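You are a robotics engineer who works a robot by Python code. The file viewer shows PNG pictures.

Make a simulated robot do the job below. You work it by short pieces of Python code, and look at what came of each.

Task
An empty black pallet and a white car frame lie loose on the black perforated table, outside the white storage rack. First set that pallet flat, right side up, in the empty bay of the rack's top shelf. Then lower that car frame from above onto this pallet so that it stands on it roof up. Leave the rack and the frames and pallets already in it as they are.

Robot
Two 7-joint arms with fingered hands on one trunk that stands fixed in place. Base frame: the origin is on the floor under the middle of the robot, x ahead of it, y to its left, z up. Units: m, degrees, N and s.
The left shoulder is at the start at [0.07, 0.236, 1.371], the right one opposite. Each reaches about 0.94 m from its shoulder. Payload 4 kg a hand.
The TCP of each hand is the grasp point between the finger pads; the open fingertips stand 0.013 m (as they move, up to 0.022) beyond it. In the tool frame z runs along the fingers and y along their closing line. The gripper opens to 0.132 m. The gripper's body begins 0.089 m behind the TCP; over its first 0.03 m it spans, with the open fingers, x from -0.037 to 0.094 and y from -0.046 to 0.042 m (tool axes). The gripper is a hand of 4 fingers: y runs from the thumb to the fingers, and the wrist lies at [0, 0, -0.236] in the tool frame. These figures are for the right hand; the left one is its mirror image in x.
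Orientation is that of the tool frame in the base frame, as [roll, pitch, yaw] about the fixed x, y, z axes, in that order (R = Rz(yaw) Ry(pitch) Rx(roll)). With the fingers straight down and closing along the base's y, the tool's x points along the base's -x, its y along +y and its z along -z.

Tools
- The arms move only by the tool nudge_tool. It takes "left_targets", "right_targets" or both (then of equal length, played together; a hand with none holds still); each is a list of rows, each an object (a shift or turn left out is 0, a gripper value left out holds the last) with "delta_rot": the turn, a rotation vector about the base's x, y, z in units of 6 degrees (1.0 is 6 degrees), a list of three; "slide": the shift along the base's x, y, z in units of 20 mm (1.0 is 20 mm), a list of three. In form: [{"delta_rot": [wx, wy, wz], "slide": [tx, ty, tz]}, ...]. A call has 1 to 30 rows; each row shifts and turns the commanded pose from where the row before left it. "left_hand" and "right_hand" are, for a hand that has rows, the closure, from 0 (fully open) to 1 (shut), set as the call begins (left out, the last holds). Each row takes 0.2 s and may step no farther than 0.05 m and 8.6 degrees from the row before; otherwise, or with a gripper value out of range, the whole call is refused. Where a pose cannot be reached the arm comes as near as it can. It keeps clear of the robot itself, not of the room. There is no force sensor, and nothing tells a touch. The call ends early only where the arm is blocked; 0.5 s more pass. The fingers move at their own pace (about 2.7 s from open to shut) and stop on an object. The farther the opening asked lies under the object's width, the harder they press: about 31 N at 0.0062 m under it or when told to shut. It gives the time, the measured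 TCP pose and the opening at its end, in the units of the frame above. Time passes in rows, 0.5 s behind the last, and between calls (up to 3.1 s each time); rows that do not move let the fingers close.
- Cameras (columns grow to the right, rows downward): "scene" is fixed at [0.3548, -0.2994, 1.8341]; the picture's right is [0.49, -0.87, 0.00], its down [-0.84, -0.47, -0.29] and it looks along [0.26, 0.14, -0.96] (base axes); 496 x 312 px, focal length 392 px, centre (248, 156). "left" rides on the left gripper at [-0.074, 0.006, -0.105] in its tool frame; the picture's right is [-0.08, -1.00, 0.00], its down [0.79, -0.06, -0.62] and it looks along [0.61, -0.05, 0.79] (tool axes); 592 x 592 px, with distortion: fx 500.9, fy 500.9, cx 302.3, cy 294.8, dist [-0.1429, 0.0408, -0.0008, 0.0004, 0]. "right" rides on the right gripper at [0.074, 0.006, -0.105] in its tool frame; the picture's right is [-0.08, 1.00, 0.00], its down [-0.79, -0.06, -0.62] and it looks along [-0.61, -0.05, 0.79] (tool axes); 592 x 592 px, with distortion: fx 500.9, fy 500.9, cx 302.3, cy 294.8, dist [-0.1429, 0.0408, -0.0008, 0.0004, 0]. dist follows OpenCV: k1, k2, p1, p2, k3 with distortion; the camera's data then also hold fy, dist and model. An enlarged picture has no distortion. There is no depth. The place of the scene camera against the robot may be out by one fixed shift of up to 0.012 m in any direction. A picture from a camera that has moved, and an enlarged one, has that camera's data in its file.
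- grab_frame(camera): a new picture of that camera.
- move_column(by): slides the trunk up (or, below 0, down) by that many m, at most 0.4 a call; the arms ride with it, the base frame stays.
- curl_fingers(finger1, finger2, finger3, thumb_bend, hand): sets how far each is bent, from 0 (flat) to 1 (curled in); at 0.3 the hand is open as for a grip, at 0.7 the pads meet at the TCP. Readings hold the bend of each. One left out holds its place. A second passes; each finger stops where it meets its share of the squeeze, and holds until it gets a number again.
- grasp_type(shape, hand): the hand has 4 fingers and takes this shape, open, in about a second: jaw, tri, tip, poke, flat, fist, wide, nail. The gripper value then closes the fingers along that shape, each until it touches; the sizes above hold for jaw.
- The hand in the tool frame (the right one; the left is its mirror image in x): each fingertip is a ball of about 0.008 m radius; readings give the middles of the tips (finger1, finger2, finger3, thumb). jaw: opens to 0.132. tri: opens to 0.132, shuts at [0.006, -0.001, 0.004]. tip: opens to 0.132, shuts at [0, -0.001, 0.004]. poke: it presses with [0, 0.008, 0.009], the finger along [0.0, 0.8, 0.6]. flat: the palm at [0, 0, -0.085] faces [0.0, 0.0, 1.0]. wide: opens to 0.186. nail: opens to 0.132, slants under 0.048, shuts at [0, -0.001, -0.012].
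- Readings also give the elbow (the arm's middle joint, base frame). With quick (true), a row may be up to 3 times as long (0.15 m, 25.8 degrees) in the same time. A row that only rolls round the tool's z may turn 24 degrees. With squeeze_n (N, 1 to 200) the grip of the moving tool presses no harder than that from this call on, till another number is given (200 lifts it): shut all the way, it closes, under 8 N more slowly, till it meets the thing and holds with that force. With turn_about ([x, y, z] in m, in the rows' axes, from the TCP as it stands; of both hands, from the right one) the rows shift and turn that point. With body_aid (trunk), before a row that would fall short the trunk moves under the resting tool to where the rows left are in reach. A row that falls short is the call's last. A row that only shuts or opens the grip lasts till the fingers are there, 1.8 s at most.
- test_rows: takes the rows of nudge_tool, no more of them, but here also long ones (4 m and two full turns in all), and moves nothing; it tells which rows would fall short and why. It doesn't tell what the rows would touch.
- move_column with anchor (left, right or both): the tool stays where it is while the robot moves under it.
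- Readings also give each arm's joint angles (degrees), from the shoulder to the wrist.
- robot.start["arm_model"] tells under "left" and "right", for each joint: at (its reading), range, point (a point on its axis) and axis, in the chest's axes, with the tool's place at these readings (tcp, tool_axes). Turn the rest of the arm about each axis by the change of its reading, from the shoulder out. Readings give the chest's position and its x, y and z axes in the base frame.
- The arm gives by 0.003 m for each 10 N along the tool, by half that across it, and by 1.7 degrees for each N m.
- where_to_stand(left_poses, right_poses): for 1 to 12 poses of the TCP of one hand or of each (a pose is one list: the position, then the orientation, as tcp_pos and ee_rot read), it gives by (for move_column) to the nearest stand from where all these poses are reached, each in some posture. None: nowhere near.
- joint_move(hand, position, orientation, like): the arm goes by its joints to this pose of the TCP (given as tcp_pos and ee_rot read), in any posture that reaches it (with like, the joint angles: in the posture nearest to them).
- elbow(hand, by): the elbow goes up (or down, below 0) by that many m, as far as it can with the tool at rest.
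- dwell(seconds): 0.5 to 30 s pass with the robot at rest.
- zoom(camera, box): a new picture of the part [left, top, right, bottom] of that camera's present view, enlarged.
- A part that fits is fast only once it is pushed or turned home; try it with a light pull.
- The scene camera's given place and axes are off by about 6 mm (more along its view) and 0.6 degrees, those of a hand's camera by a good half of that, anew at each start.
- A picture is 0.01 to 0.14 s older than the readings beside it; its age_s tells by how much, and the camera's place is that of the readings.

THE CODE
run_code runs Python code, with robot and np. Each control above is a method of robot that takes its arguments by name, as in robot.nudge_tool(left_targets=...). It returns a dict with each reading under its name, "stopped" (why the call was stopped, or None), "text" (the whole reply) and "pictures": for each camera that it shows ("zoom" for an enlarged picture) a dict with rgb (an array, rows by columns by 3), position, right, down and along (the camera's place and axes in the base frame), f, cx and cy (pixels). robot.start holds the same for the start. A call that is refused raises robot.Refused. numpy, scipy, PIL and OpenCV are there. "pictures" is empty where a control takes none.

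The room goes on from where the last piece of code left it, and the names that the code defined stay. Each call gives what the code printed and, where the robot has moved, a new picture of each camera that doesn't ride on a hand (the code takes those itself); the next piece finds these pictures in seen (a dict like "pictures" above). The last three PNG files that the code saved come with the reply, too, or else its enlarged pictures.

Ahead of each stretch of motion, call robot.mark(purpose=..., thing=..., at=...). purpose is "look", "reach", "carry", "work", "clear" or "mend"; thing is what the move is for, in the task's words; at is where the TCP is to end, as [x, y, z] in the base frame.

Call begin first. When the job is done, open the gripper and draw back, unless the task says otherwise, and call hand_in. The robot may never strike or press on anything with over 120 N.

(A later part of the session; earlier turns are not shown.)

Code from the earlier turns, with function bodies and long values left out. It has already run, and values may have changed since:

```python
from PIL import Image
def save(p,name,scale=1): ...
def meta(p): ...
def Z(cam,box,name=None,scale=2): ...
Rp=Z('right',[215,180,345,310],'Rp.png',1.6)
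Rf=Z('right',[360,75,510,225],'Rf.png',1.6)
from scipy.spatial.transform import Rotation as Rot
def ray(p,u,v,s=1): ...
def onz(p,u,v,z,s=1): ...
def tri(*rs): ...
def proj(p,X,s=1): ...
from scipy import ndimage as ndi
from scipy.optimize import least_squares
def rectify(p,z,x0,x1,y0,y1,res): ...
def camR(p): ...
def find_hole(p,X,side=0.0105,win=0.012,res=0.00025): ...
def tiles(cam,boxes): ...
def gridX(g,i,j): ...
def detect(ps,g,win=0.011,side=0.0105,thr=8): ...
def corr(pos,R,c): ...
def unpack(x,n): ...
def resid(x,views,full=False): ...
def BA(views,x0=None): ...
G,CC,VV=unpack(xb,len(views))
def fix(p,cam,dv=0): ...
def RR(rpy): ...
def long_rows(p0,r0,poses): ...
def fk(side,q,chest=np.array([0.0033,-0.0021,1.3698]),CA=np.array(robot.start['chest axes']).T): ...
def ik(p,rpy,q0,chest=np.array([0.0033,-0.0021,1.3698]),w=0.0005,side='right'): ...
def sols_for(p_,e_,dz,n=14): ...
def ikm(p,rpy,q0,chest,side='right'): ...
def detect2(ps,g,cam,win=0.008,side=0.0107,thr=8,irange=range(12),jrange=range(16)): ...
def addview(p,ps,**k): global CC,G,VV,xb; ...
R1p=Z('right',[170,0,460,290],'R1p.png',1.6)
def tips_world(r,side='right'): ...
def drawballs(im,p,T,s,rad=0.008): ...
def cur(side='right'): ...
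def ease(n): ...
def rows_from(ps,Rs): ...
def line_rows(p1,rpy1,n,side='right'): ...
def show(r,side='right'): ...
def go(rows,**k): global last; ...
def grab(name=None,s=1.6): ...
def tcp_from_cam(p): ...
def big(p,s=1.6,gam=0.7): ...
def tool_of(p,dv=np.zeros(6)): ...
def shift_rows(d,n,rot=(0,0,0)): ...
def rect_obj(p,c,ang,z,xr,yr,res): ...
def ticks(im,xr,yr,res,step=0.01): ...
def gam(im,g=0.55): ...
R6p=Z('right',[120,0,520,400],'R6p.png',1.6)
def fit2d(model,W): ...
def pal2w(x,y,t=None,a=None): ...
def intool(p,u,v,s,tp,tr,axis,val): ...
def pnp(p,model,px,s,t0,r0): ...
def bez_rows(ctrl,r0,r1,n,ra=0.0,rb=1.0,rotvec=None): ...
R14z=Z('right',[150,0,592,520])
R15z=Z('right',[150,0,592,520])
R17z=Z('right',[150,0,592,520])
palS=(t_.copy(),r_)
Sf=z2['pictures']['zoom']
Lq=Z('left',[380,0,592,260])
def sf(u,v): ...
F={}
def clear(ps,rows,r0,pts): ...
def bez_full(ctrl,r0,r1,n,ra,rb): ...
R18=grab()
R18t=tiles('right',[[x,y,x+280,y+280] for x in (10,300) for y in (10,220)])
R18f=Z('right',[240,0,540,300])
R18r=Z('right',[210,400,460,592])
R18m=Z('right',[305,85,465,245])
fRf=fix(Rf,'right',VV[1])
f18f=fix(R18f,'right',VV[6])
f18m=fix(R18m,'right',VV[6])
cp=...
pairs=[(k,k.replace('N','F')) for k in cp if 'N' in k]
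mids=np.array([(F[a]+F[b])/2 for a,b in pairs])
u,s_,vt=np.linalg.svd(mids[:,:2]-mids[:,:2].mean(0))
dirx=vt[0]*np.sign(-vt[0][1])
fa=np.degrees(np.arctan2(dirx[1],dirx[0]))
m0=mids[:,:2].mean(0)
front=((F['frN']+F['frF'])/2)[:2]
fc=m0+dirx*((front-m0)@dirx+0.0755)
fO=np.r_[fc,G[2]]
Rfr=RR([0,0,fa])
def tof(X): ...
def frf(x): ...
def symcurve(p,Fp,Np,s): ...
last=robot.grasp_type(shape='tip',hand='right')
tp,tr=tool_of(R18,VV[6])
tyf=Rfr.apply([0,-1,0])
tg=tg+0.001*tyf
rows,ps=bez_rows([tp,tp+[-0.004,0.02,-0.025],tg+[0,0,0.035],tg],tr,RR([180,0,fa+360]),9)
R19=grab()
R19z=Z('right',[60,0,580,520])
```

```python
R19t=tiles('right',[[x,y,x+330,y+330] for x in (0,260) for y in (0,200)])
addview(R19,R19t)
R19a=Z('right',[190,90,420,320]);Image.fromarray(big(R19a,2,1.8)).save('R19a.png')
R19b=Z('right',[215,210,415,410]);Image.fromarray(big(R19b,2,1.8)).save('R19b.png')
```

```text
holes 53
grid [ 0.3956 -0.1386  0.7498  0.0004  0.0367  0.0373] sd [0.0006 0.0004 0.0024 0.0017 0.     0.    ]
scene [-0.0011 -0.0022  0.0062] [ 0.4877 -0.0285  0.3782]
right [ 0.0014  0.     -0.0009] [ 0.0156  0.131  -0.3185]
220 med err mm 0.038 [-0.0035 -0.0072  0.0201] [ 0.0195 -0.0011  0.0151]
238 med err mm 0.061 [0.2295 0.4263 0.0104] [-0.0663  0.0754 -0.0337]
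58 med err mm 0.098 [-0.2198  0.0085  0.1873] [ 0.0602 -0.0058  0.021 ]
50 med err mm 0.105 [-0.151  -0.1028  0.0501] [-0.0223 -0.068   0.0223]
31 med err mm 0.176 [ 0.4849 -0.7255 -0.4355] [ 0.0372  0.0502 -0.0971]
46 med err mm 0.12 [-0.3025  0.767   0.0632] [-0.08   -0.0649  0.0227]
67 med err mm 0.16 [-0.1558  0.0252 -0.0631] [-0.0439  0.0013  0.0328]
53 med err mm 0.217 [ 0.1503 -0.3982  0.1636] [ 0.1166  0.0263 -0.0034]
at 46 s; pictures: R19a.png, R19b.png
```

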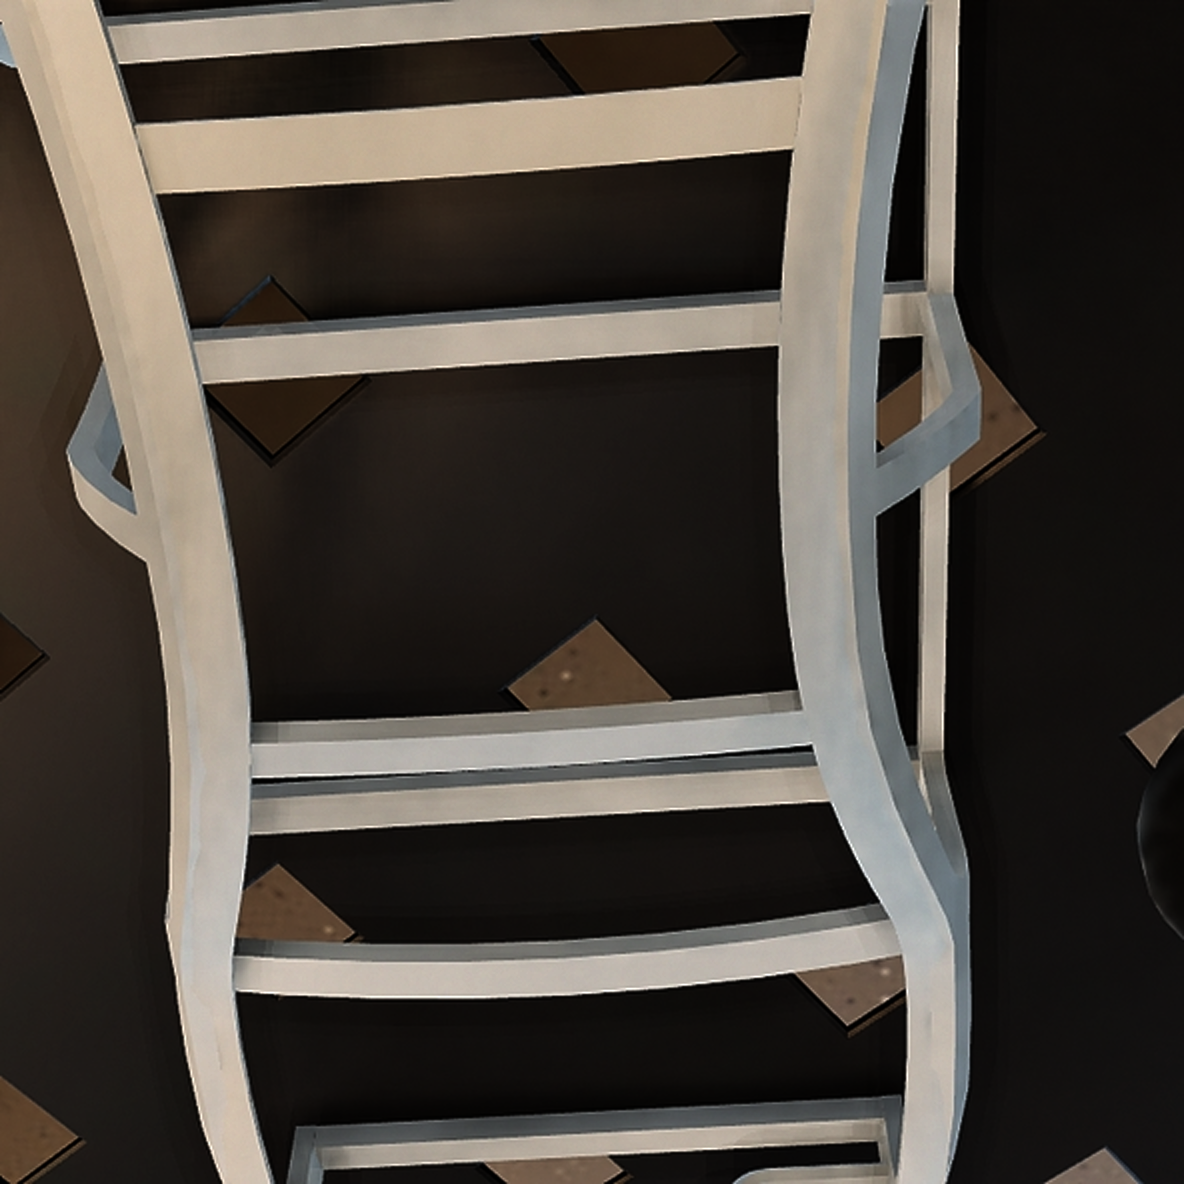

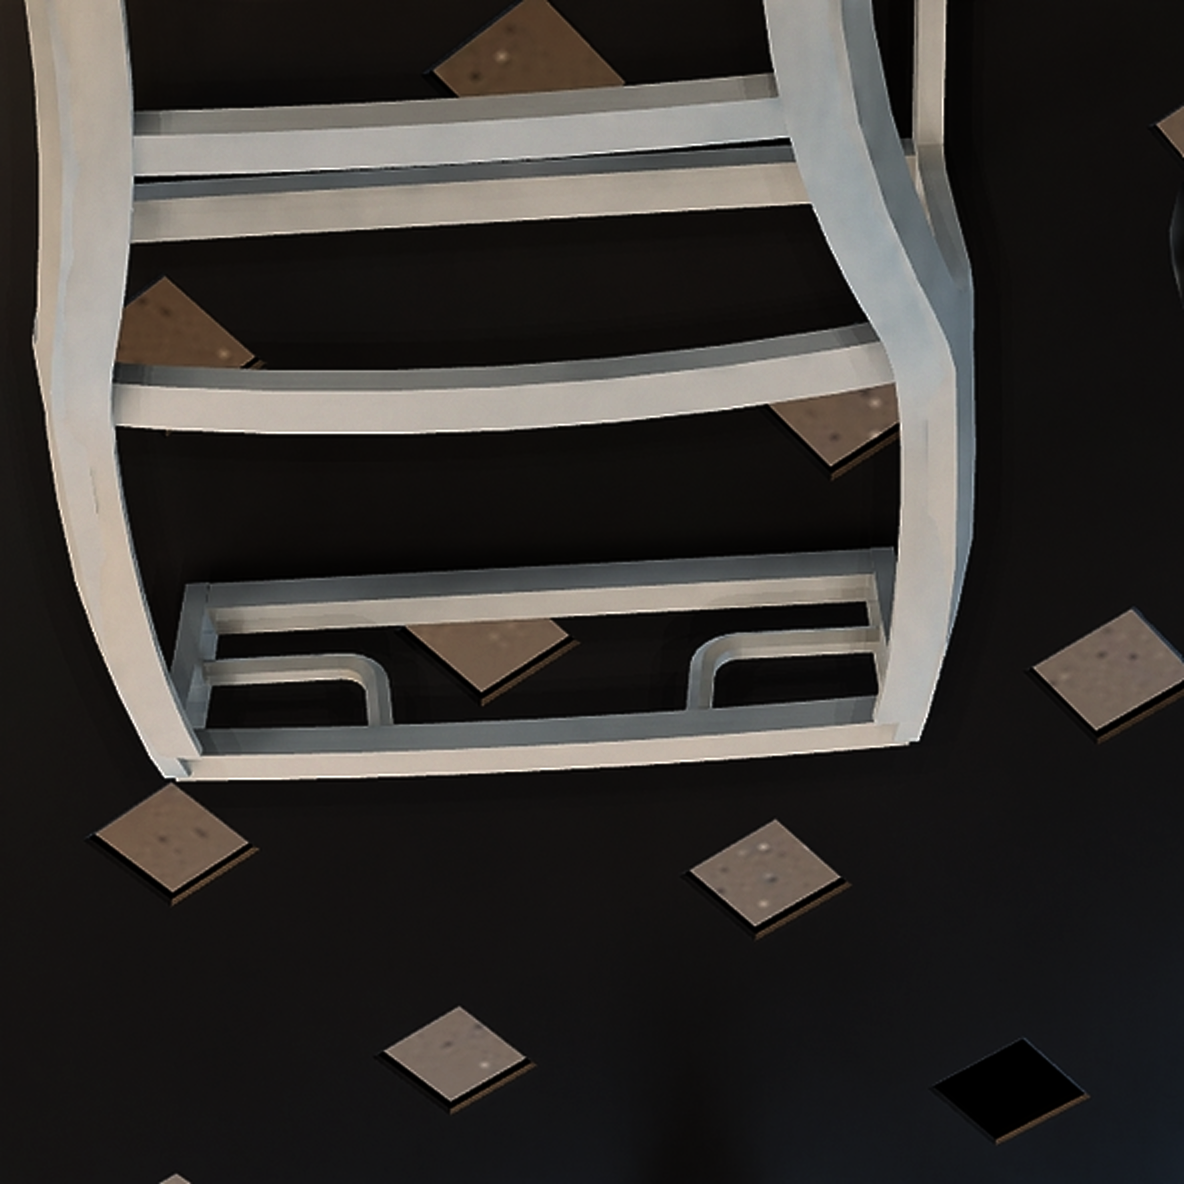

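```python
IM={'18m':(fix(R18m,'right',VV[6]),2),'18f':(fix(R18f,'right',VV[6]),2),'19a':(fix(R19a,'right',VV[7]),2),'19b':(fix(R19b,'right',VV[7]),2),'19z':(fix(R19z,'right',VV[7]),2),'Rf':(fix(Rf,'right',VV[1]),1.6)}
OB={'rf2f':[('18m',1,368,398),('18m',-1,947,356),('19a',1,156,194),('19a',-1,793,148),('Rf',-1,447,375),('Rf',1,316,534)],
'rf2r':[('18m',1,356,335),('18m',-1,962,292),('19a',1,137,125),('19a',-1,802,76),('Rf',-1,430,362),('Rf',1,298,526)],
'rf1f':[('18m',1,359,952),('18m',-1,900,915),('19b',1,134,177),('19b',-1,791,137),('Rf',-1,606,485),('Rf',1,472,645)],
'rf1r':[('18m',1,371,916),('18m',-1,899,881),('19b',1,134,136),('19b',-1,778,98)],
'cowlf':[('18f',1,375,987),('18f',-1,727,962),('19b',1,114,425),('19b',-1,896,381),('Rf',-1,729,499),('Rf',1,538,712)],
'cowlr':[('18m',1,258,1155),('18m',-1,920,1112),('19b',1,113,384),('19b',-1,881,341)],
'Btop':[('18m',1,295,742),('18m',-1,985,697),('19a',1,147,562),('19a',-1,877,516),('Rf',-1,561,421)],
'bump':[('19b',1,187,584),('19b',-1,893,548),('18f',-1,692,1060),('Rf',1,628,752)],
'ftop':[('19b',1,177,781),('19b',-1,909,744),('18f',1,372,1165),('18f',-1,705,1146)],
'deckf':[('18f',1,373,311),('18f',-1,796,277),('19z',1,301,78),('19z',-1,680,44),('Rf',-1,347,238),('Rf',1,175,461)],
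'midin':[('18m',1,160,582),('19a',-1,923,335)],
'Bout':[('18m',1,132,545),('19a',-1,953,294)],
'Aout':[('18m',1,154,1005),('19b',-1,944,145)],
'Cout':[('18m',1,118,269),('19z',-1,710,232)],
'Cin':[('18m',1,146,270),('19z',-1,697,232)]}
names=list(OB)
init={'rf2f':[29,17.5,45],'rf2r':[33,18,44],'rf1f':[-8,18,45],'rf1r':[-5,17,46],'cowlf':[-38,25,28],'cowlr':[-35,25,28],'Btop':[6,22,44],'bump':[-72,28,0],'ftop':[-75,27,21],'deckf':[55,24,31],'midin':[0,30,3],'Bout':[4,32,3],'Aout':[-33,32,3],'Cout':[25,32,3],'Cin':[25,30,3]}
def fres(x):
    O=np.r_[x[0]/1000,x[1]/1000,G[2]];R_=RR([0,0,x[2]]);M=x[3:].reshape(-1,3);r=[]
    for n,m in zip(names,M):
        for im,sg,u,v in OB[n]:
            p,s=IM[im];X=O+R_.apply(m*[1,sg,1]/1000)
            r+=list((proj(p,X,s)[0]-[u,v])/(s*p['f'])*((X-p['position'])@p['along'])/0.00015*(0.5 if im=='Rf' else 1))
    r.append((M[names.index('ftop'),0]+75.5)*10)
    for n in ('midin','Bout','Aout','Cout','Cin'): r.append((M[names.index(n),2]-3)/1.0)
    return np.array(r)
s=least_squares(fres,np.r_[fO[:2]*1000,fa,np.array([init[n] for n in names]).ravel()],loss='soft_l1')
print(s.x[:3],np.sqrt(np.mean(s.fun**2)))
FM=dict(zip(names,s.x[3:].reshape(-1,3)))
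for n in names: print(n,np.round(FM[n],2))
fO=np.r_[s.x[:2]/1000,G[2]];fa=s.x[2];Rfr=RR([0,0,fa])
tp,tr=tool_of(R19,VV[7]);print('tcp in frame',tof(tp),(Rfr.inv()*tr).as_euler('xyz',degrees=True))
print(tof(tp+tr.apply(np.array(last['right_fingertips']))))
im=big(R19z,2,0.6);drawballs(im,IM['19z'][0],(tp+tr.apply(np.array(last['right_fingertips'])))[[1,3]],2);Image.fromarray(im[400:800]).save('ov.png')
```

```text
[ 490.167  -275.0165 -126.7405] 0.8587292631525762
rf2f [29.92 17.49 44.78]
rf2r [33.58 18.06 44.31]
rf1f [-8.23 18.14 44.23]
rf1r [-5.02 17.48 45.35]
cowlf [-37.27  25.71  27.62]
cowlr [-32.69  24.68  29.69]
Btop [ 7.3  22.2  44.05]
bump [-72.71  28.39   1.57]
ftop [-75.5   27.23  21.54]
deckf [56.11 23.84 32.1 ]
midin [ 1.47 29.38  2.95]
Bout [ 4.66 31.42  3.36]
Aout [-34.25  31.45   3.65]
Cout [25.44 31.48  3.8 ]
Cin [25.35 29.44  3.51]
tcp in frame [ 1.1518 -1.9152 77.0931] [-179.887     0.1299   -0.0127]
[[  23.4574 -103.5448   89.4421]
 [   1.3307  -42.4047   71.7128]
 [ -22.45   -101.6277   86.0499]
 [   0.5507   40.9943   72.3791]]
at 46 s; pictures: ov.png
```

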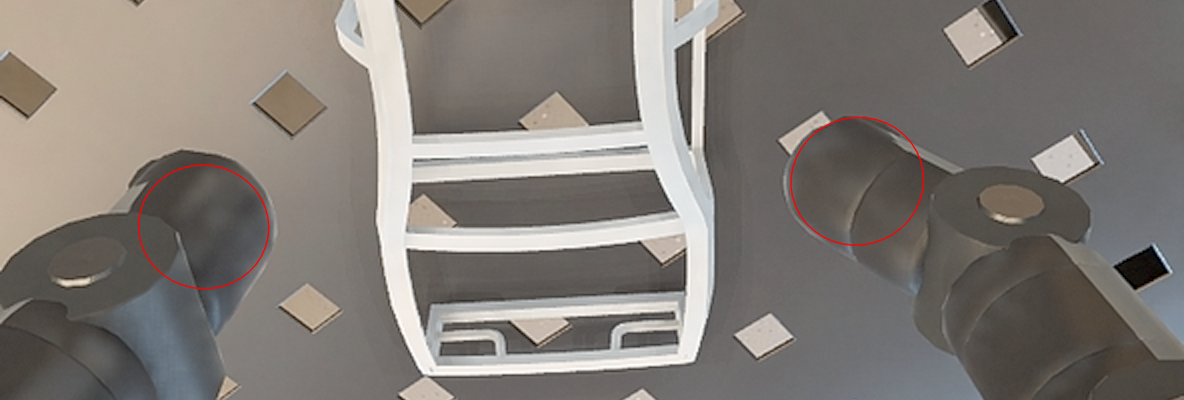

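```python
go(shift_rows(Rfr.apply([-0.0003,0.0007,-0.0298]),5))
R20=grab();print(tool_of(R20)[0])
R20z=Z('right',[60,0,580,520]);Image.fromarray(big(R20z,2,0.9)).save('R20z.png')
tp,tr=tool_of(R20);print(tof(tp),tof(tp+tr.apply(np.array(last['right_fingertips'])))[[1,3]])
```

```text
t 47.4 stopped None
  tcp_pos [0.4903, -0.276, 0.7983]
  ee_rot [-179.9, 0.1, -126.8]
  width 0.0664
  bend [0.01, 0.5, 0.03, 0.49]
  fingertips [[0.0231, 0.103, -0.0129], [0.0, 0.0409, 0.0052], [-0.0227, 0.0992, -0.009], [-0.0006, -0.0429, 0.0048]]
  joint angles [87.3, 43.6, -122.3, 97.4, -56.1, -6.4, -0.6]
  chest [0.0044, -0.0019, 1.3016] left [0.4844, -0.0139, 1.2009]
[ 0.4901 -0.2768  0.7977]
[ 1.4366  0.9881 47.8983] [[  1.3756 -39.8929  42.5518]
 [  0.8747  43.9057  43.2536]]
at 47 s; pictures: scene, R20z.png
```

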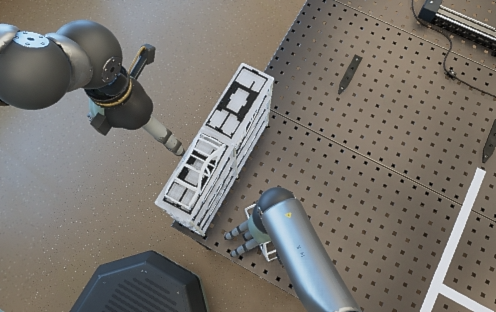

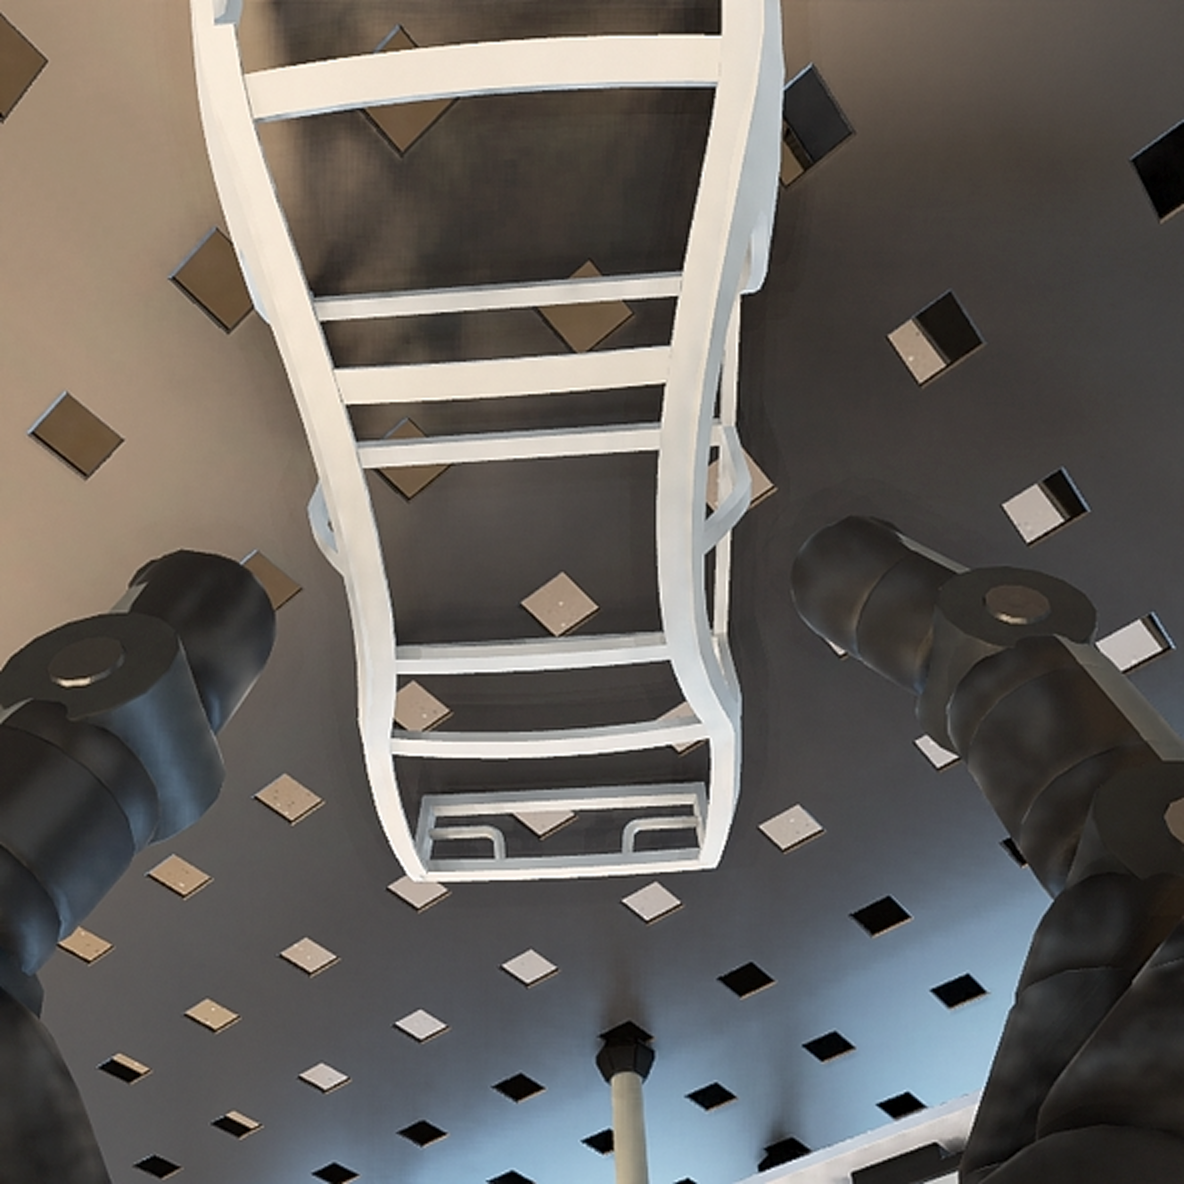

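```python
def fpnp(p,picks,s,t0,r0):
    mod=[FM[n]*[1,sg,1]/1000 for n,sg,u,v in picks];px=[(u,v) for n,sg,u,v in picks]
    return pnp(p,mod,px,s,t0,r0)
pk=[('rf2f',1,344,405),('rf2f',-1,665,382),('rf2r',1,334,370),('rf2r',-1,671,346),('rf1f',1,396,674),('rf1f',-1,670,656),('cowlf',1,393,752),('cowlf',-1,709,737),('Btop',1,344,577),('Btop',-1,704,554),('bump',1,423,796),('bump',-1,704,782),('deckf',1,257,122),('deckf',-1,715,85),('ftop',1,421,882),('ftop',-1,710,869)]
t_,r_,e=fpnp(fix(R20z,'right'),pk,2,fO,Rfr);print(t_,r_.as_euler('xyz',degrees=True),e.T)
print(r_.inv().apply((tp+tr.apply(np.array(last['right_fingertips'])))[[1,3]]-t_)*1000)
```

```text
[ 0.4917 -0.2764  0.7495] [   0.1339    0.0682 -126.7105] [[ 1.9 -0.6  0.8 -1.8  1.   0.7 -1.1  0.2  0.4 -0.4  0.4 -0.2 -0.6 -0.2  0.3 -0.6]
 [-1.   0.1  0.7  1.2 -0.3  2.3  1.7  0.  -0.7  0.4  0.7  0.5 -0.7 -1.2 -0.7 -1.2]]
[[  1.0753 -41.8649  42.9605]
 [  0.6174  41.9354  43.4659]]
at 47 s; pictures: none, as the robot has not moved
```

```python
go([{'slide':[0,0,-0.085]}]+[{'slide':[0,0,0]}]*7,right_hand=1.0,squeeze_n=4)
R21=grab();print(tool_of(R21)[0])
R21z=Z('right',[60,0,580,520]);Image.fromarray(big(R21z,2,0.9)).save('R21z.png')
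```

```text
t 49.5 stopped None
  tcp_pos [0.4897, -0.2756, 0.7958]
  ee_rot [-179.8, 0.1, -126.8]
  width 0.0424
  bend [0.13, 0.58, 0.11, 0.57]
  fingertips [[0.023, 0.0905, -0.0035], [0.0002, 0.0286, 0.0054], [-0.0236, 0.0928, -0.0049], [-0.0004, -0.0309, 0.0043]]
  joint angles [87.1, 43.6, -122.4, 97.3, -55.8, -6.6, -0.8]
  chest [0.0044, -0.0019, 1.3016] left [0.4843, -0.0139, 1.201]
[ 0.4887 -0.2753  0.795 ]
at 49 s; pictures: scene, R21z.png
```

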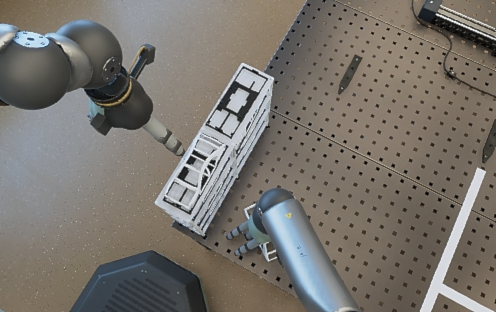

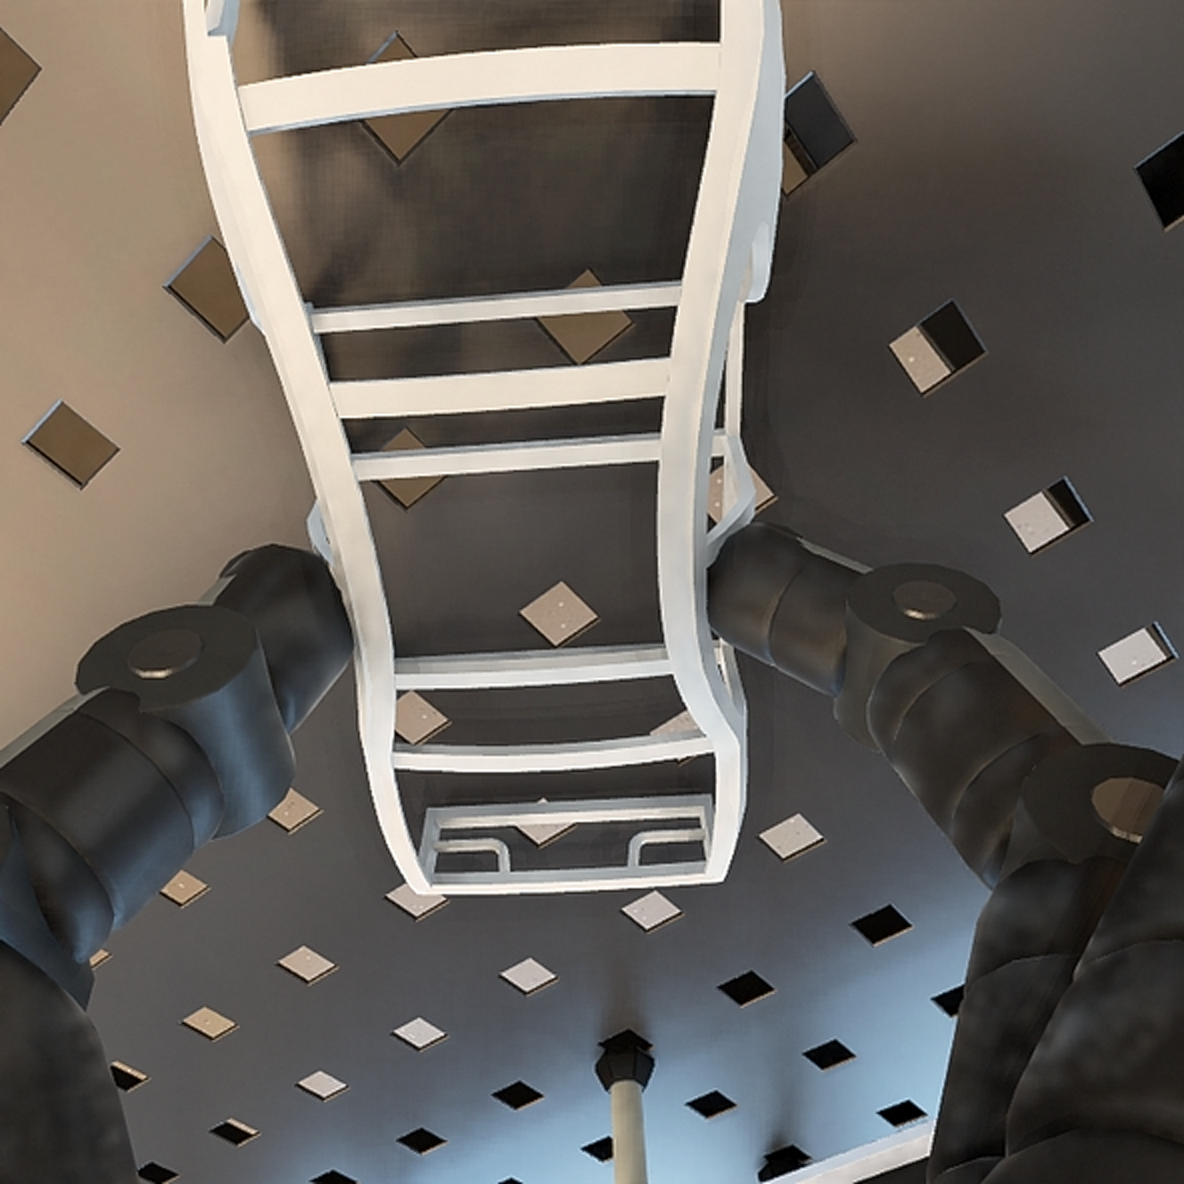

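```python
robot.mark(purpose='carry',thing='white car frame',at=[0.677,-0.094,1.088])
go([{'slide':[0,0,v]} for v in (0.15,0.3,0.4,0.4,0.25)])
R22=grab();print(tool_of(R22)[0])
R22z=Z('right',[60,0,580,520]);Image.fromarray(big(R22z,2,1.3)).save('R22z.png')
```

```text
t 50.8 stopped None
  tcp_pos [0.4902, -0.275, 0.8273]
  ee_rot [-179.8, 0.2, -126.8]
  width 0.0424
  bend [0.17, 0.58, 0.18, 0.57]
  fingertips [[0.0232, 0.087, -0.0018], [0.0002, 0.0286, 0.0054], [-0.0234, 0.087, -0.0011], [-0.0004, -0.0309, 0.0043]]
  joint angles [90.4, 45.3, -121.0, 100.8, -59.4, -5.7, 0.7]
  chest [0.0043, -0.0019, 1.3016] left [0.4843, -0.0139, 1.201]
[ 0.4888 -0.2751  0.8254]
at 51 s; pictures: scene, R22z.png
```

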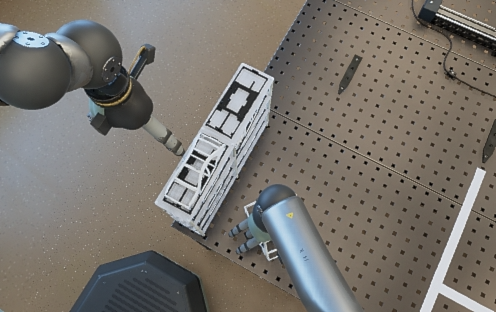

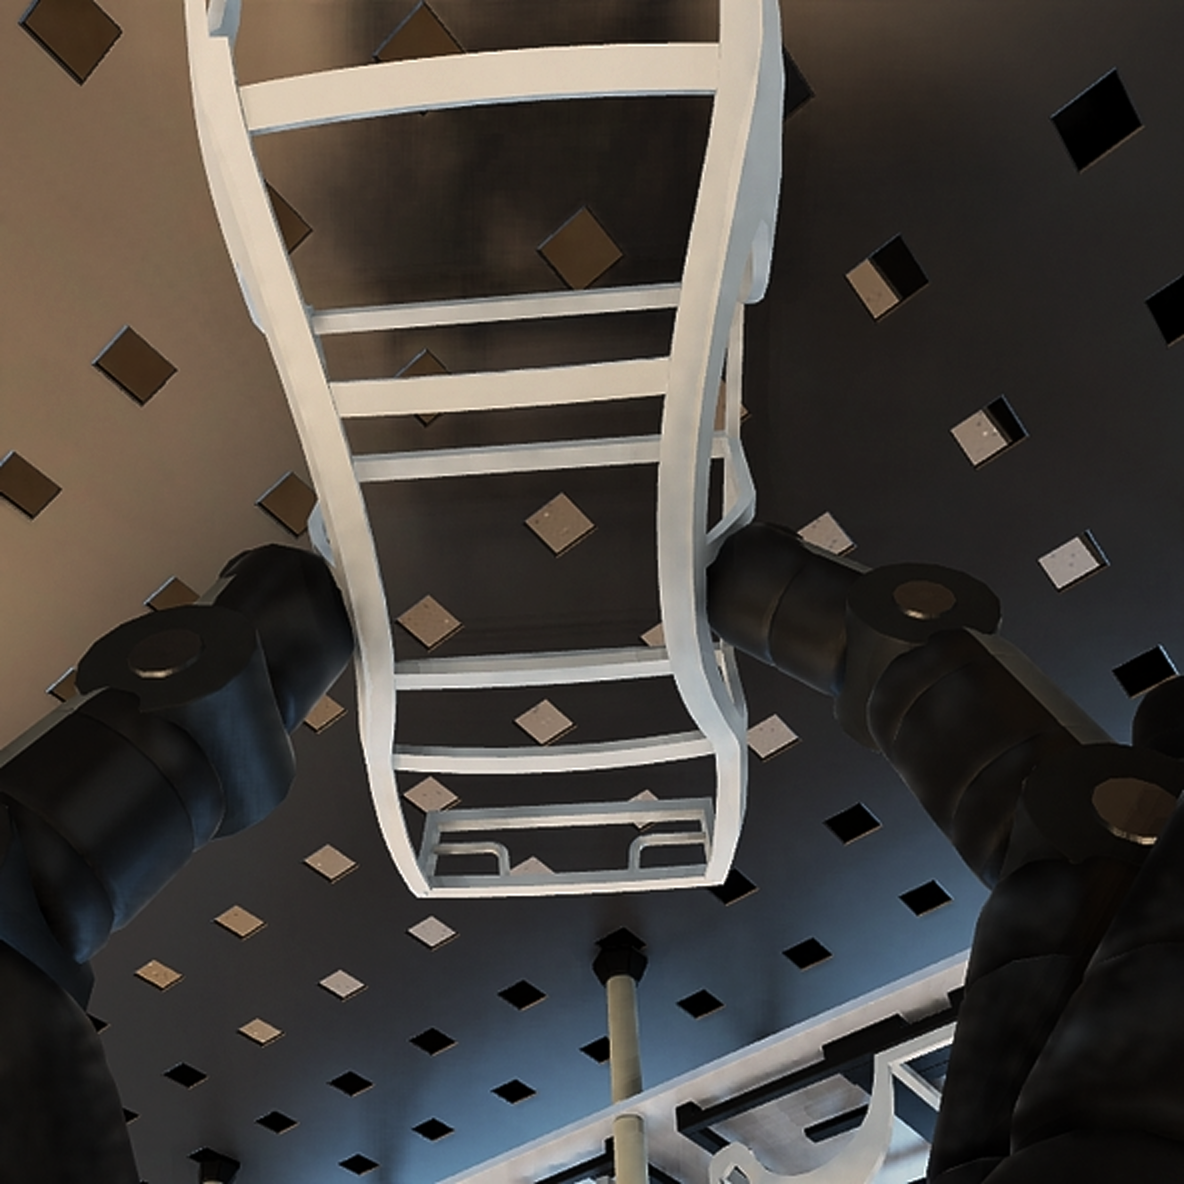

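```python
pk=[('rf2f',1,340,418),('rf2f',-1,665,395),('rf2r',1,330,383),('rf2r',-1,671,358),('rf1f',1,396,690),('rf1f',-1,673,673),('cowlf',1,395,768),('cowlf',-1,715,753),('bump',1,427,811),('bump',-1,710,799),('deckf',1,251,133),('deckf',-1,714,94),('ftop',1,425,898),('ftop',-1,716,886)]
tp,tr=tool_of(R22)
t_,r_,e=fpnp(fix(R22z,'right'),pk,2,fO+[0,0,.03],Rfr);print(t_,r_.as_euler('xyz',degrees=True),np.abs(e).max())
frT=tr.inv().apply(t_-tp);frR=tr.inv()*r_;print('frame in tool',frT,(RR([180,0,0])*frR).as_euler('xyz',degrees=True))
# neighbour
pkL=[('rf2r',1,469,178),('rf2r',-1,805,193),('rf2f',1,468,218),('rf2f',-1,792,232),('rf1f',1,381,567),('rf1f',-1,681,581),('cowlf',1,243,736),('cowlf',-1,615,750),('Btop',1,377,430),('Cin',1,273,175),('Cout',1,258,175)]
tn,rn,e=fpnp(Lq,pkL,1.8,[0.495,-0.098,1.042],RR([0,0,0]));print('nb frame',tn,rn.as_euler('xyz',degrees=True),e.T)
mpn=np.array([[-82.5,32.4,0],[11,14,0],[11,-14.2,0],[-3,14,0],[-3,-14.2,0],[40,-7.3,0],[40,-11.7,0],[-24.5,14,0],[-24.5,-14.2,0],[40,-29.7,0]])/1000
pxn=[(114,930),(360,321),(566,331),(335,433),(538,443),(581,80),(620,83),(305,588),(503,597),(762,91)]
tq,rq,e=pnp(Lq,mpn,pxn,1.8,[0.493,-0.098,1.042],RR([0,0,0]));print('nb pallet',tq,rq.as_euler('xyz',degrees=True),e.T)
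print('rel',rq.inv().apply(tn-tq))
for n,uv in (('Cin',(273,175)),('midin',(243,383)),('Afront',(193,648))):
    o,d=ray(Lq,*uv,1.8);o=rq.inv().apply(o-tq);d=rq.inv().apply(d);print(n,(o+d*(0.0033-o[2])/d[2])*1000)
boxes=[([0.393,-0.141,0.75],[0.772,-0.052,1.036]),([0.41,-0.132,1.03],[0.58,-0.064,1.09]),([0.593,-0.128,1.03],[0.761,-0.06,1.05])]
fpts=np.array([frT+frR.apply([x,y,z]) for x in(-.076,-.04,0,.04,.076) for y in(-.032,.032) for z in(0,.03)]+[[x,0.1,0.007] for x in(-.03,.03)]+[[0.1,0,-0.085]])
rows,ps=bez_rows([tp,[0.495,-0.29,0.97],[0.60,-0.38,1.14],[0.685,-0.25,1.17],[0.679,-0.0945,1.125]],tr,RR([180,0,-1.0]),28,0.08,0.85)
print(np.degrees((RR([180,0,-1.0])*tr.inv()).as_rotvec()))
print(clear(ps,rows,tr,fpts));print(robot.test_rows(right_targets=rows)['text'])
```

```text
[ 0.4906 -0.2737  0.78  ] [  -0.4159    0.7278 -126.2832] 2.1
frame in tool [-0.002  -0.0005  0.0455] [-0.645   0.5679  0.5256]
nb frame [ 0.4973 -0.0977  1.0418] [ 0.284  -1.1897  1.9298] [[ 1.9  3.6  0.3  0.1 -4.1 -5.   0.2  0.5 -3.8  0.3 -0.3]
 [-1.1  0.  -1.3 -0.1  1.6  0.  -5.  -4.6  2.4  2.6  1.5]]
nb pallet [ 0.4941 -0.0982  1.0407] [-0.4577  0.4099  1.3975] [[ 1.9 -0.9  2.5  0.7  0.1  2.7 -1.2 -2.4 -7.9 -0. ]
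 [ 0.6  1.2  3.5 -1.4  0.2  0.  -0.8 -1.9 -0.2  0.1]]
rel [0.0032 0.0005 0.0012]
Cin [28.0981 29.6356  3.3   ]
midin [ 3.3772 28.644   3.3   ]
Afront [-33.2841  28.8933   3.3   ]
max step 0.029543509267385068 8.729492708827834
[ -0.3029   0.1642 125.8111]
[[0.05, 0.218, 0.242], [0.051, 0.213, 0.237], [0.053, 0.205, 0.229], [0.056, 0.195, 0.22], [0.057, 0.184, 0.207], [0.06, 0.172, 0.192], [0.063, 0.157, 0.175], [0.069, 0.142, 0.157], [0.075, 0.128, 0.14], [0.083, 0.117, 0.125], [0.082, 0.103, 0.113], [0.083, 0.095, 0.104], [0.082, 0.092, 0.101], [0.081, 0.09, 0.098], [0.078, 0.086, 0.092], [0.076, 0.078, 0.085], [0.073, 0.066, 0.077], [0.069, 0.052, 0.068], [0.064, 0.038, 0.059], [0.061, 0.025, 0.051], [0.059, 0.02, 0.046], [0.056, 0.02, 0.042], [0.053, 0.021, 0.039], [0.05, 0.021, 0.036], [0.047, 0.022, 0.033], [0.044, 0.021, 0.03], [0.043, 0.021, 0.029], [0.042, 0.021, 0.028]]
every row is in reach
right fingertips at the last pose, as now bent (base frame): [[0.701, -0.182, 1.126], [0.679, -0.124, 1.12], [0.655, -0.182, 1.126], [0.68, -0.063, 1.121]]
at 51 s; pictures: scene
```

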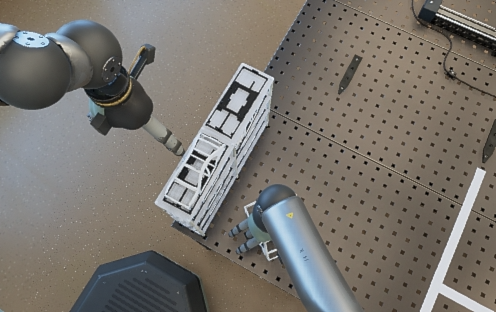

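```python
Rtar=RR([0,0,-1.1])*frR.inv();print(Rtar.as_euler('xyz',degrees=True))
ptar=np.array([0.6789,-0.0936,1.0420+0.034])-Rtar.apply(frT);print(ptar)
rows,ps=bez_rows([tp,[0.495,-0.29,0.97],[0.60,-0.38,1.14],[0.688,-0.25,1.17],ptar],tr,Rtar,30,0.05,0.88)
print(np.min(clear(ps,rows,tr,fpts),axis=0))
go(rows)
R23=grab();print(tool_of(R23)[0])
R23z=Z('right',[60,0,580,520]);Image.fromarray(big(R23z,2,1.0)).save('R23z.png')
```

```text
[-179.3498   -0.5619   -1.632 ]
[ 0.6804 -0.0946  1.1215]
max step 0.027613274124749974 7.52718518883579
[0.04  0.022 0.026]
t 58.0 stopped None
  tcp_pos [0.6806, -0.0964, 1.1207]
  ee_rot [-178.8, -0.9, -1.4]
  width 0.0424
  bend [0.18, 0.58, 0.18, 0.57]
  fingertips [[0.0232, 0.087, -0.0018], [0.0002, 0.0286, 0.0054], [-0.0234, 0.087, -0.0011], [-0.0004, -0.0309, 0.0043]]
  joint angles [118.4, -0.5, -135.1, 52.7, -69.0, 49.1, -126.8]
  chest [0.0047, -0.0009, 1.3011] left [0.4853, -0.0131, 1.2008]
[ 0.6799 -0.0955  1.1212]
at 58 s; pictures: scene, R23z.png
```

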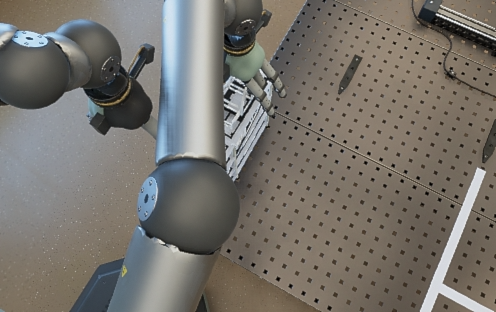

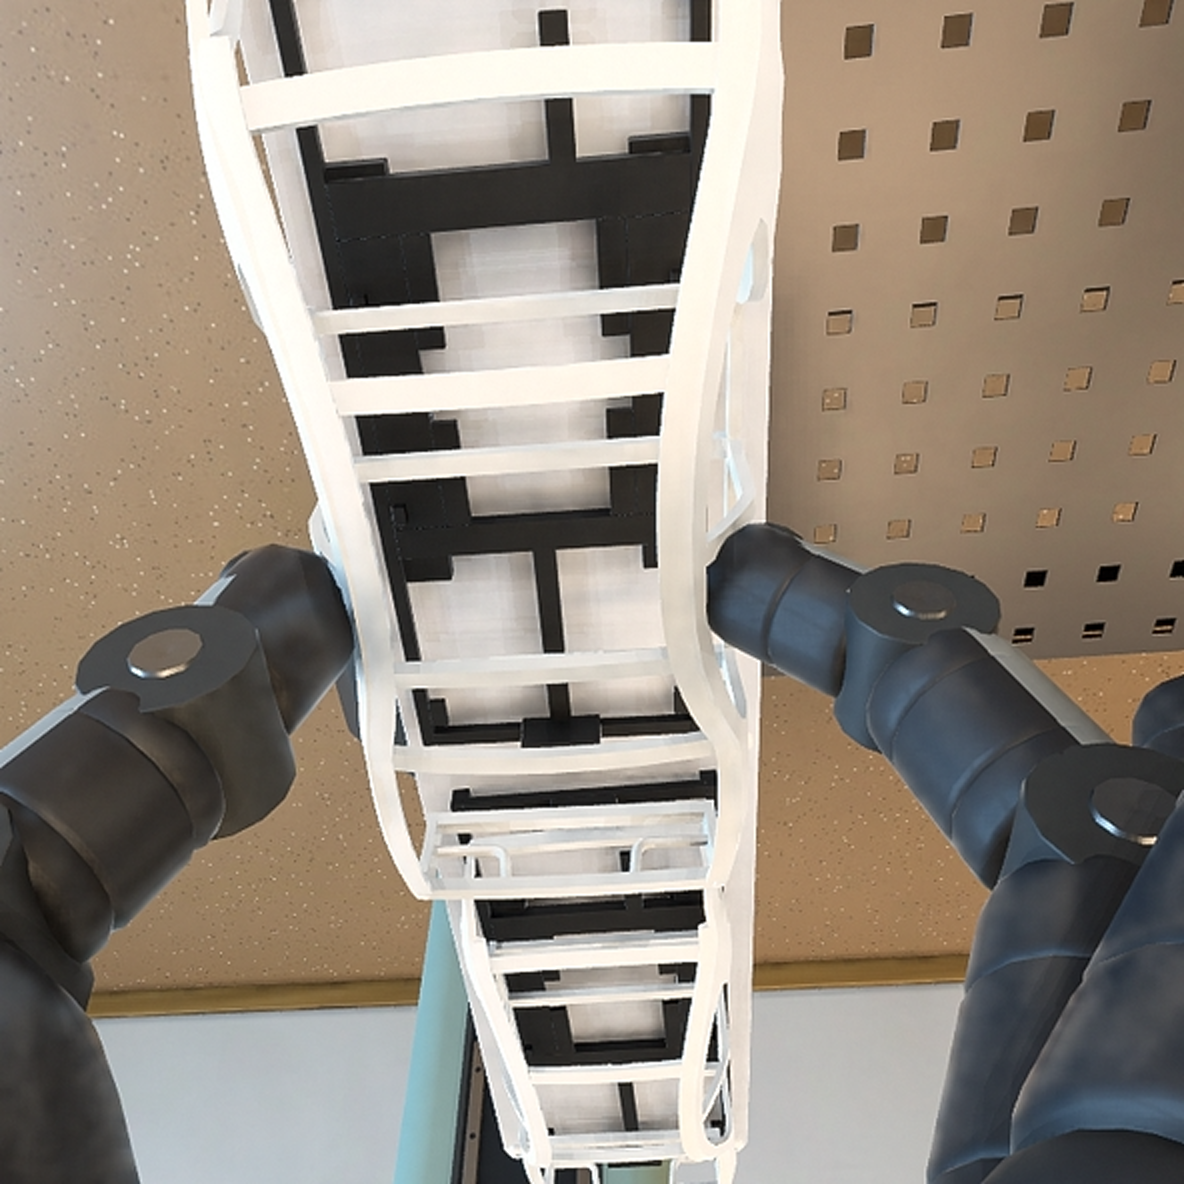

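```python
PP=dict(ro=32.45,ri=29.6,rb_r=40,rb_f=31,fb_r=-24.5,fb_f=-31.5,st=14.1,no=19,n_f=-3,n_r=11,cb=2.25,s1=-7.3,s2=-11.7,se=60.8,fi=-78.5,ri_e=79,ro_e=82.4,th=3.0,th2=3.0,th3=3.0)
def segs(q):
    S=[]  # (axis, value, lo, hi, outward sign, thickness)
    for sg in(1,-1):
        S+=[('y',sg*q['ro'],a,b,sg,q['th']) for a,b in((-70,-42),(44,70))]
        S+=[('y',sg*q['ro'],-40,42,sg,None)]
        S+=[('y',sg*q['ri'],a,b,-sg,q['th']) for a,b in((46,68),(-66,-46))]
        S+=[('y',sg*q['st'],a,b,-sg,q['th2']) for a,b in((-21,-6),(14,28))]
        S+=[('y',sg*q['no'],0,8,-sg,None)]
        S+=[('y',sg*q['cb'],-68,-36,sg,q['th3'])]
        S+=[('x',q['fb_f'],*sorted((sg*4,sg*17)),-1,q['th3'])]
        S+=[('x',q['n_f'],*sorted((sg*15.5,sg*17.5)),1,q['th2']),('x',q['n_r'],*sorted((sg*15.5,sg*17.5)),-1,q['th2'])]
    S+=[('x',q['rb_r'],-5,17,1,q['th3']),('x',q['rb_f'],-12,12,-1,q['th3']),('x',q['fb_r'],-12,12,1,q['th3']),('y',q['s1'],44,58,1,q['th3']),('y',q['s2'],44,58,-1,q['th3']),('x',q['se'],-10.5,-8.5,1,None)]
    return S
def epts(q,camP):
    out=[]
    for ax,v,a,b,sg,th in segs(q):
        k=0 if ax=='x' else 1
        vis=(camP[k]*1000-v)*sg>0
        for t in np.linspace(a,b,max(2,int((b-a)/1.5))):
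            X=np.zeros(3);X[k]=v;X[1-k]=t;T=np.zeros(3);T[1-k]=1;N=np.zeros(3);N[k]=sg
            if vis: X[2]=-(th or 0)
            out.append(np.r_[X/1000,T,N,0 if (vis and th is None) else 1])
    return np.array(out)
def find_edges(p,t,r,q,rng_px=5,mask=None,dark=110,light=110):
    camP=r.inv().apply(p['position']-t);E=epts(q,camP)
    uv=proj(p,t+r.apply(E[:,:3]));ut=proj(p,t+r.apply(E[:,:3]+E[:,3:6]*0.001))-uv;un=proj(p,t+r.apply(E[:,:3]+E[:,6:9]*0.001))-uv
    n=np.c_[-ut[:,1],ut[:,0]];n/=np.linalg.norm(n,axis=1,keepdims=True);n*=np.sign((n*un).sum(1))[:,None]
    g=np.asarray(p['rgb']).astype(np.float32).mean(2);H,W=g.shape
    ss=np.arange(-rng_px-3,rng_px+3.01,0.25)
    Q=uv[:,None,:]+ss[None,:,None]*n[:,None,:]
    prof=ndi.map_coordinates(g,[Q[...,1],Q[...,0]],order=1,mode='nearest')
    d=ndi.gaussian_filter1d(prof,2.5,axis=1,order=1);d[:,:12]=0;d[:,-12:]=0
    k=d.argmax(1).clip(12,len(ss)-13);ii=np.arange(len(k))
    lo_=prof[ii,k-10];hi_=prof[ii,k+10]
    w=np.stack([d[ii,(k+j)] for j in range(-4,5)],1).clip(0)**2;off=(w*np.arange(-4,5)).sum(1)/(w.sum(1)+1e-9)
    m=uv+(ss[k]+off*0.25)[:,None]*n
    ok=(E[:,9]>0)&(lo_<dark)&(hi_>light)&(hi_-lo_>30)&(m.min(1)>6)&(m[:,0]<W-7)&(m[:,1]<H-7)
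    if mask is not None: ok&=~mask[np.clip(np.round(m[:,1]).astype(int),0,H-1),np.clip(np.round(m[:,0]).astype(int),0,W-1)]
    return dict(m=m,n=n,ok=ok,camP=camP)
def eres(p,t,r,q,D):
    E=epts(q,D['camP'])[D['ok']];uv=proj(p,t+r.apply(E[:,:3]))
    return ((uv-D['m'][D['ok']])*D['n'][D['ok']]).sum(1)
def fit_pallet(p,t,r,q,mask=None,rngs=(10,5,3),flat=False,**k):
    for rp in rngs:
        D=find_edges(p,t,r,q,rp,mask,**k)
        def f(x):
            e=eres(p,t+x[:3],Rot.from_rotvec(x[3:])*r,q,D)
            if flat: e=np.r_[e,np.clip((Rot.from_rotvec(x[3:])*r).as_rotvec()[:2]/np.radians(0.02),-1e3,1e3)]
            return e
        s=least_squares(f,np.zeros(6),x_scale=[.001]*3+[.01]*3,loss='cauchy',f_scale=rp/8)
        t=t+s.x[:3];r=Rot.from_rotvec(s.x[3:])*r
    return t,r,D,s.fun
cal=[]
for p,dv,t0,r0,kw in ((R1p,VV[2],[0.6245,-0.472,0.756],RR([0,0,-43]),dict(dark=85,light=75)),(Rp,VV[1],[0.6245,-0.472,0.756],RR([0,0,-43]),dict(dark=85,light=75)),(R6p,VV[5],[0.6215,-0.4725,0.756],RR([0,0,-43.2]),dict(dark=85,light=75)),
    (R14z,0,[0.679,-0.0948,1.0927],RR([-3,0.26,-0.13]),{}),(R15z,0,[0.6787,-0.0968,1.0479],RR([0.24,0.13,-0.2]),{}),(R17z,0,palS[0],palS[1],{})):
    pf=fix(p,'right',dv);t,r,D,e=fit_pallet(pf,np.array(t0),r0,PP,rngs=(12,8,4,3),**kw)
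    print(t,r.as_euler('xyz',degrees=True),D['ok'].sum(),np.median(np.abs(e)));cal.append([pf,t,r,D])
kq=[k for k in PP if k not in('ro','fi','ri_e','ro_e')]
def cres(x):
    q=dict(PP);q.update(zip(kq,x[:len(kq)]));out=[]
    for j,(pf,t,r,D) in enumerate(cal):
        y=x[len(kq)+6*j:len(kq)+6*j+6];out.append(eres(pf,t+y[:3]/1000,Rot.from_rotvec(y[3:]/100)*r,q,D))
    out.append((x[:len(kq)]-np.array([PP[k] for k in kq]))/1.0)
    return np.concatenate(out)
s=least_squares(cres,np.r_[[PP[k] for k in kq],np.zeros(6*len(cal))],loss='cauchy',f_scale=0.4,max_nfev=15)
print({k:round(v,2) for k,v in zip(kq,s.x)},np.median(np.abs(s.fun)))
PQ=dict(PP);PQ.update(zip(kq,s.x))
for j,(pf,t,r,D) in enumerate(cal):
    y=s.x[len(kq)+6*j:len(kq)+6*j+6];cal[j][1]=t+y[:3]/1000;cal[j][2]=Rot.from_rotvec(y[3:]/100)*r;print(cal[j][1],cal[j][2].as_euler('xyz',degrees=True))
```

```text
[ 0.6241 -0.4703  0.7587] [  0.3764   0.0391 -43.0232] 122 0.08078748712623177
[ 0.6226 -0.4708  0.76  ] [  0.0338   0.4076 -42.7796] 194 0.10847899312880646
[ 0.622  -0.4717  0.7572] [ -3.1502  -0.0719 -43.1142] 137 0.07218495149902604
[ 0.677  -0.0938  1.0937] [-3.3757  0.356  -0.0797] 322 0.19028234711170777
[ 0.6765 -0.096   1.049 ] [-0.1869  0.3107 -0.1166] 323 0.20900080952911218
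[ 0.6734 -0.0926  1.0442] [-1.4779  0.1038 -0.9238] 302 0.1529191749664751
{'ri': np.float64(29.56), 'rb_r': np.float64(39.85), 'rb_f': np.float64(29.43), 'fb_r': np.float64(-24.13), 'fb_f': np.float64(-31.71), 'st': np.float64(13.89), 'no': np.float64(18.83), 'n_f': np.float64(-2.53), 'n_r': np.float64(11.4), 'cb': np.float64(2.24), 's1': np.float64(-7.04), 's2': np.float64(-11.25), 'se': np.float64(60.52), 'th': np.float64(2.53), 'th2': np.float64(1.83), 'th3': np.float64(1.9)} 0.07785497829854413
[ 0.6242 -0.4704  0.7587] [  0.2805   0.0068 -43.0199]
[ 0.6221 -0.4706  0.7604] [  0.1269  -0.2193 -43.0419]
[ 0.6219 -0.4718  0.7573] [ -2.4682  -0.0948 -43.1246]
[ 0.6767 -0.0938  1.0937] [-3.2834  0.2575 -0.0938]
[ 0.6762 -0.096   1.0491] [-0.1564  0.2394 -0.137 ]
[ 0.6738 -0.0928  1.0437] [-0.2078  0.0882 -0.9312]
at 58 s; pictures: none, as the robot has not moved
```

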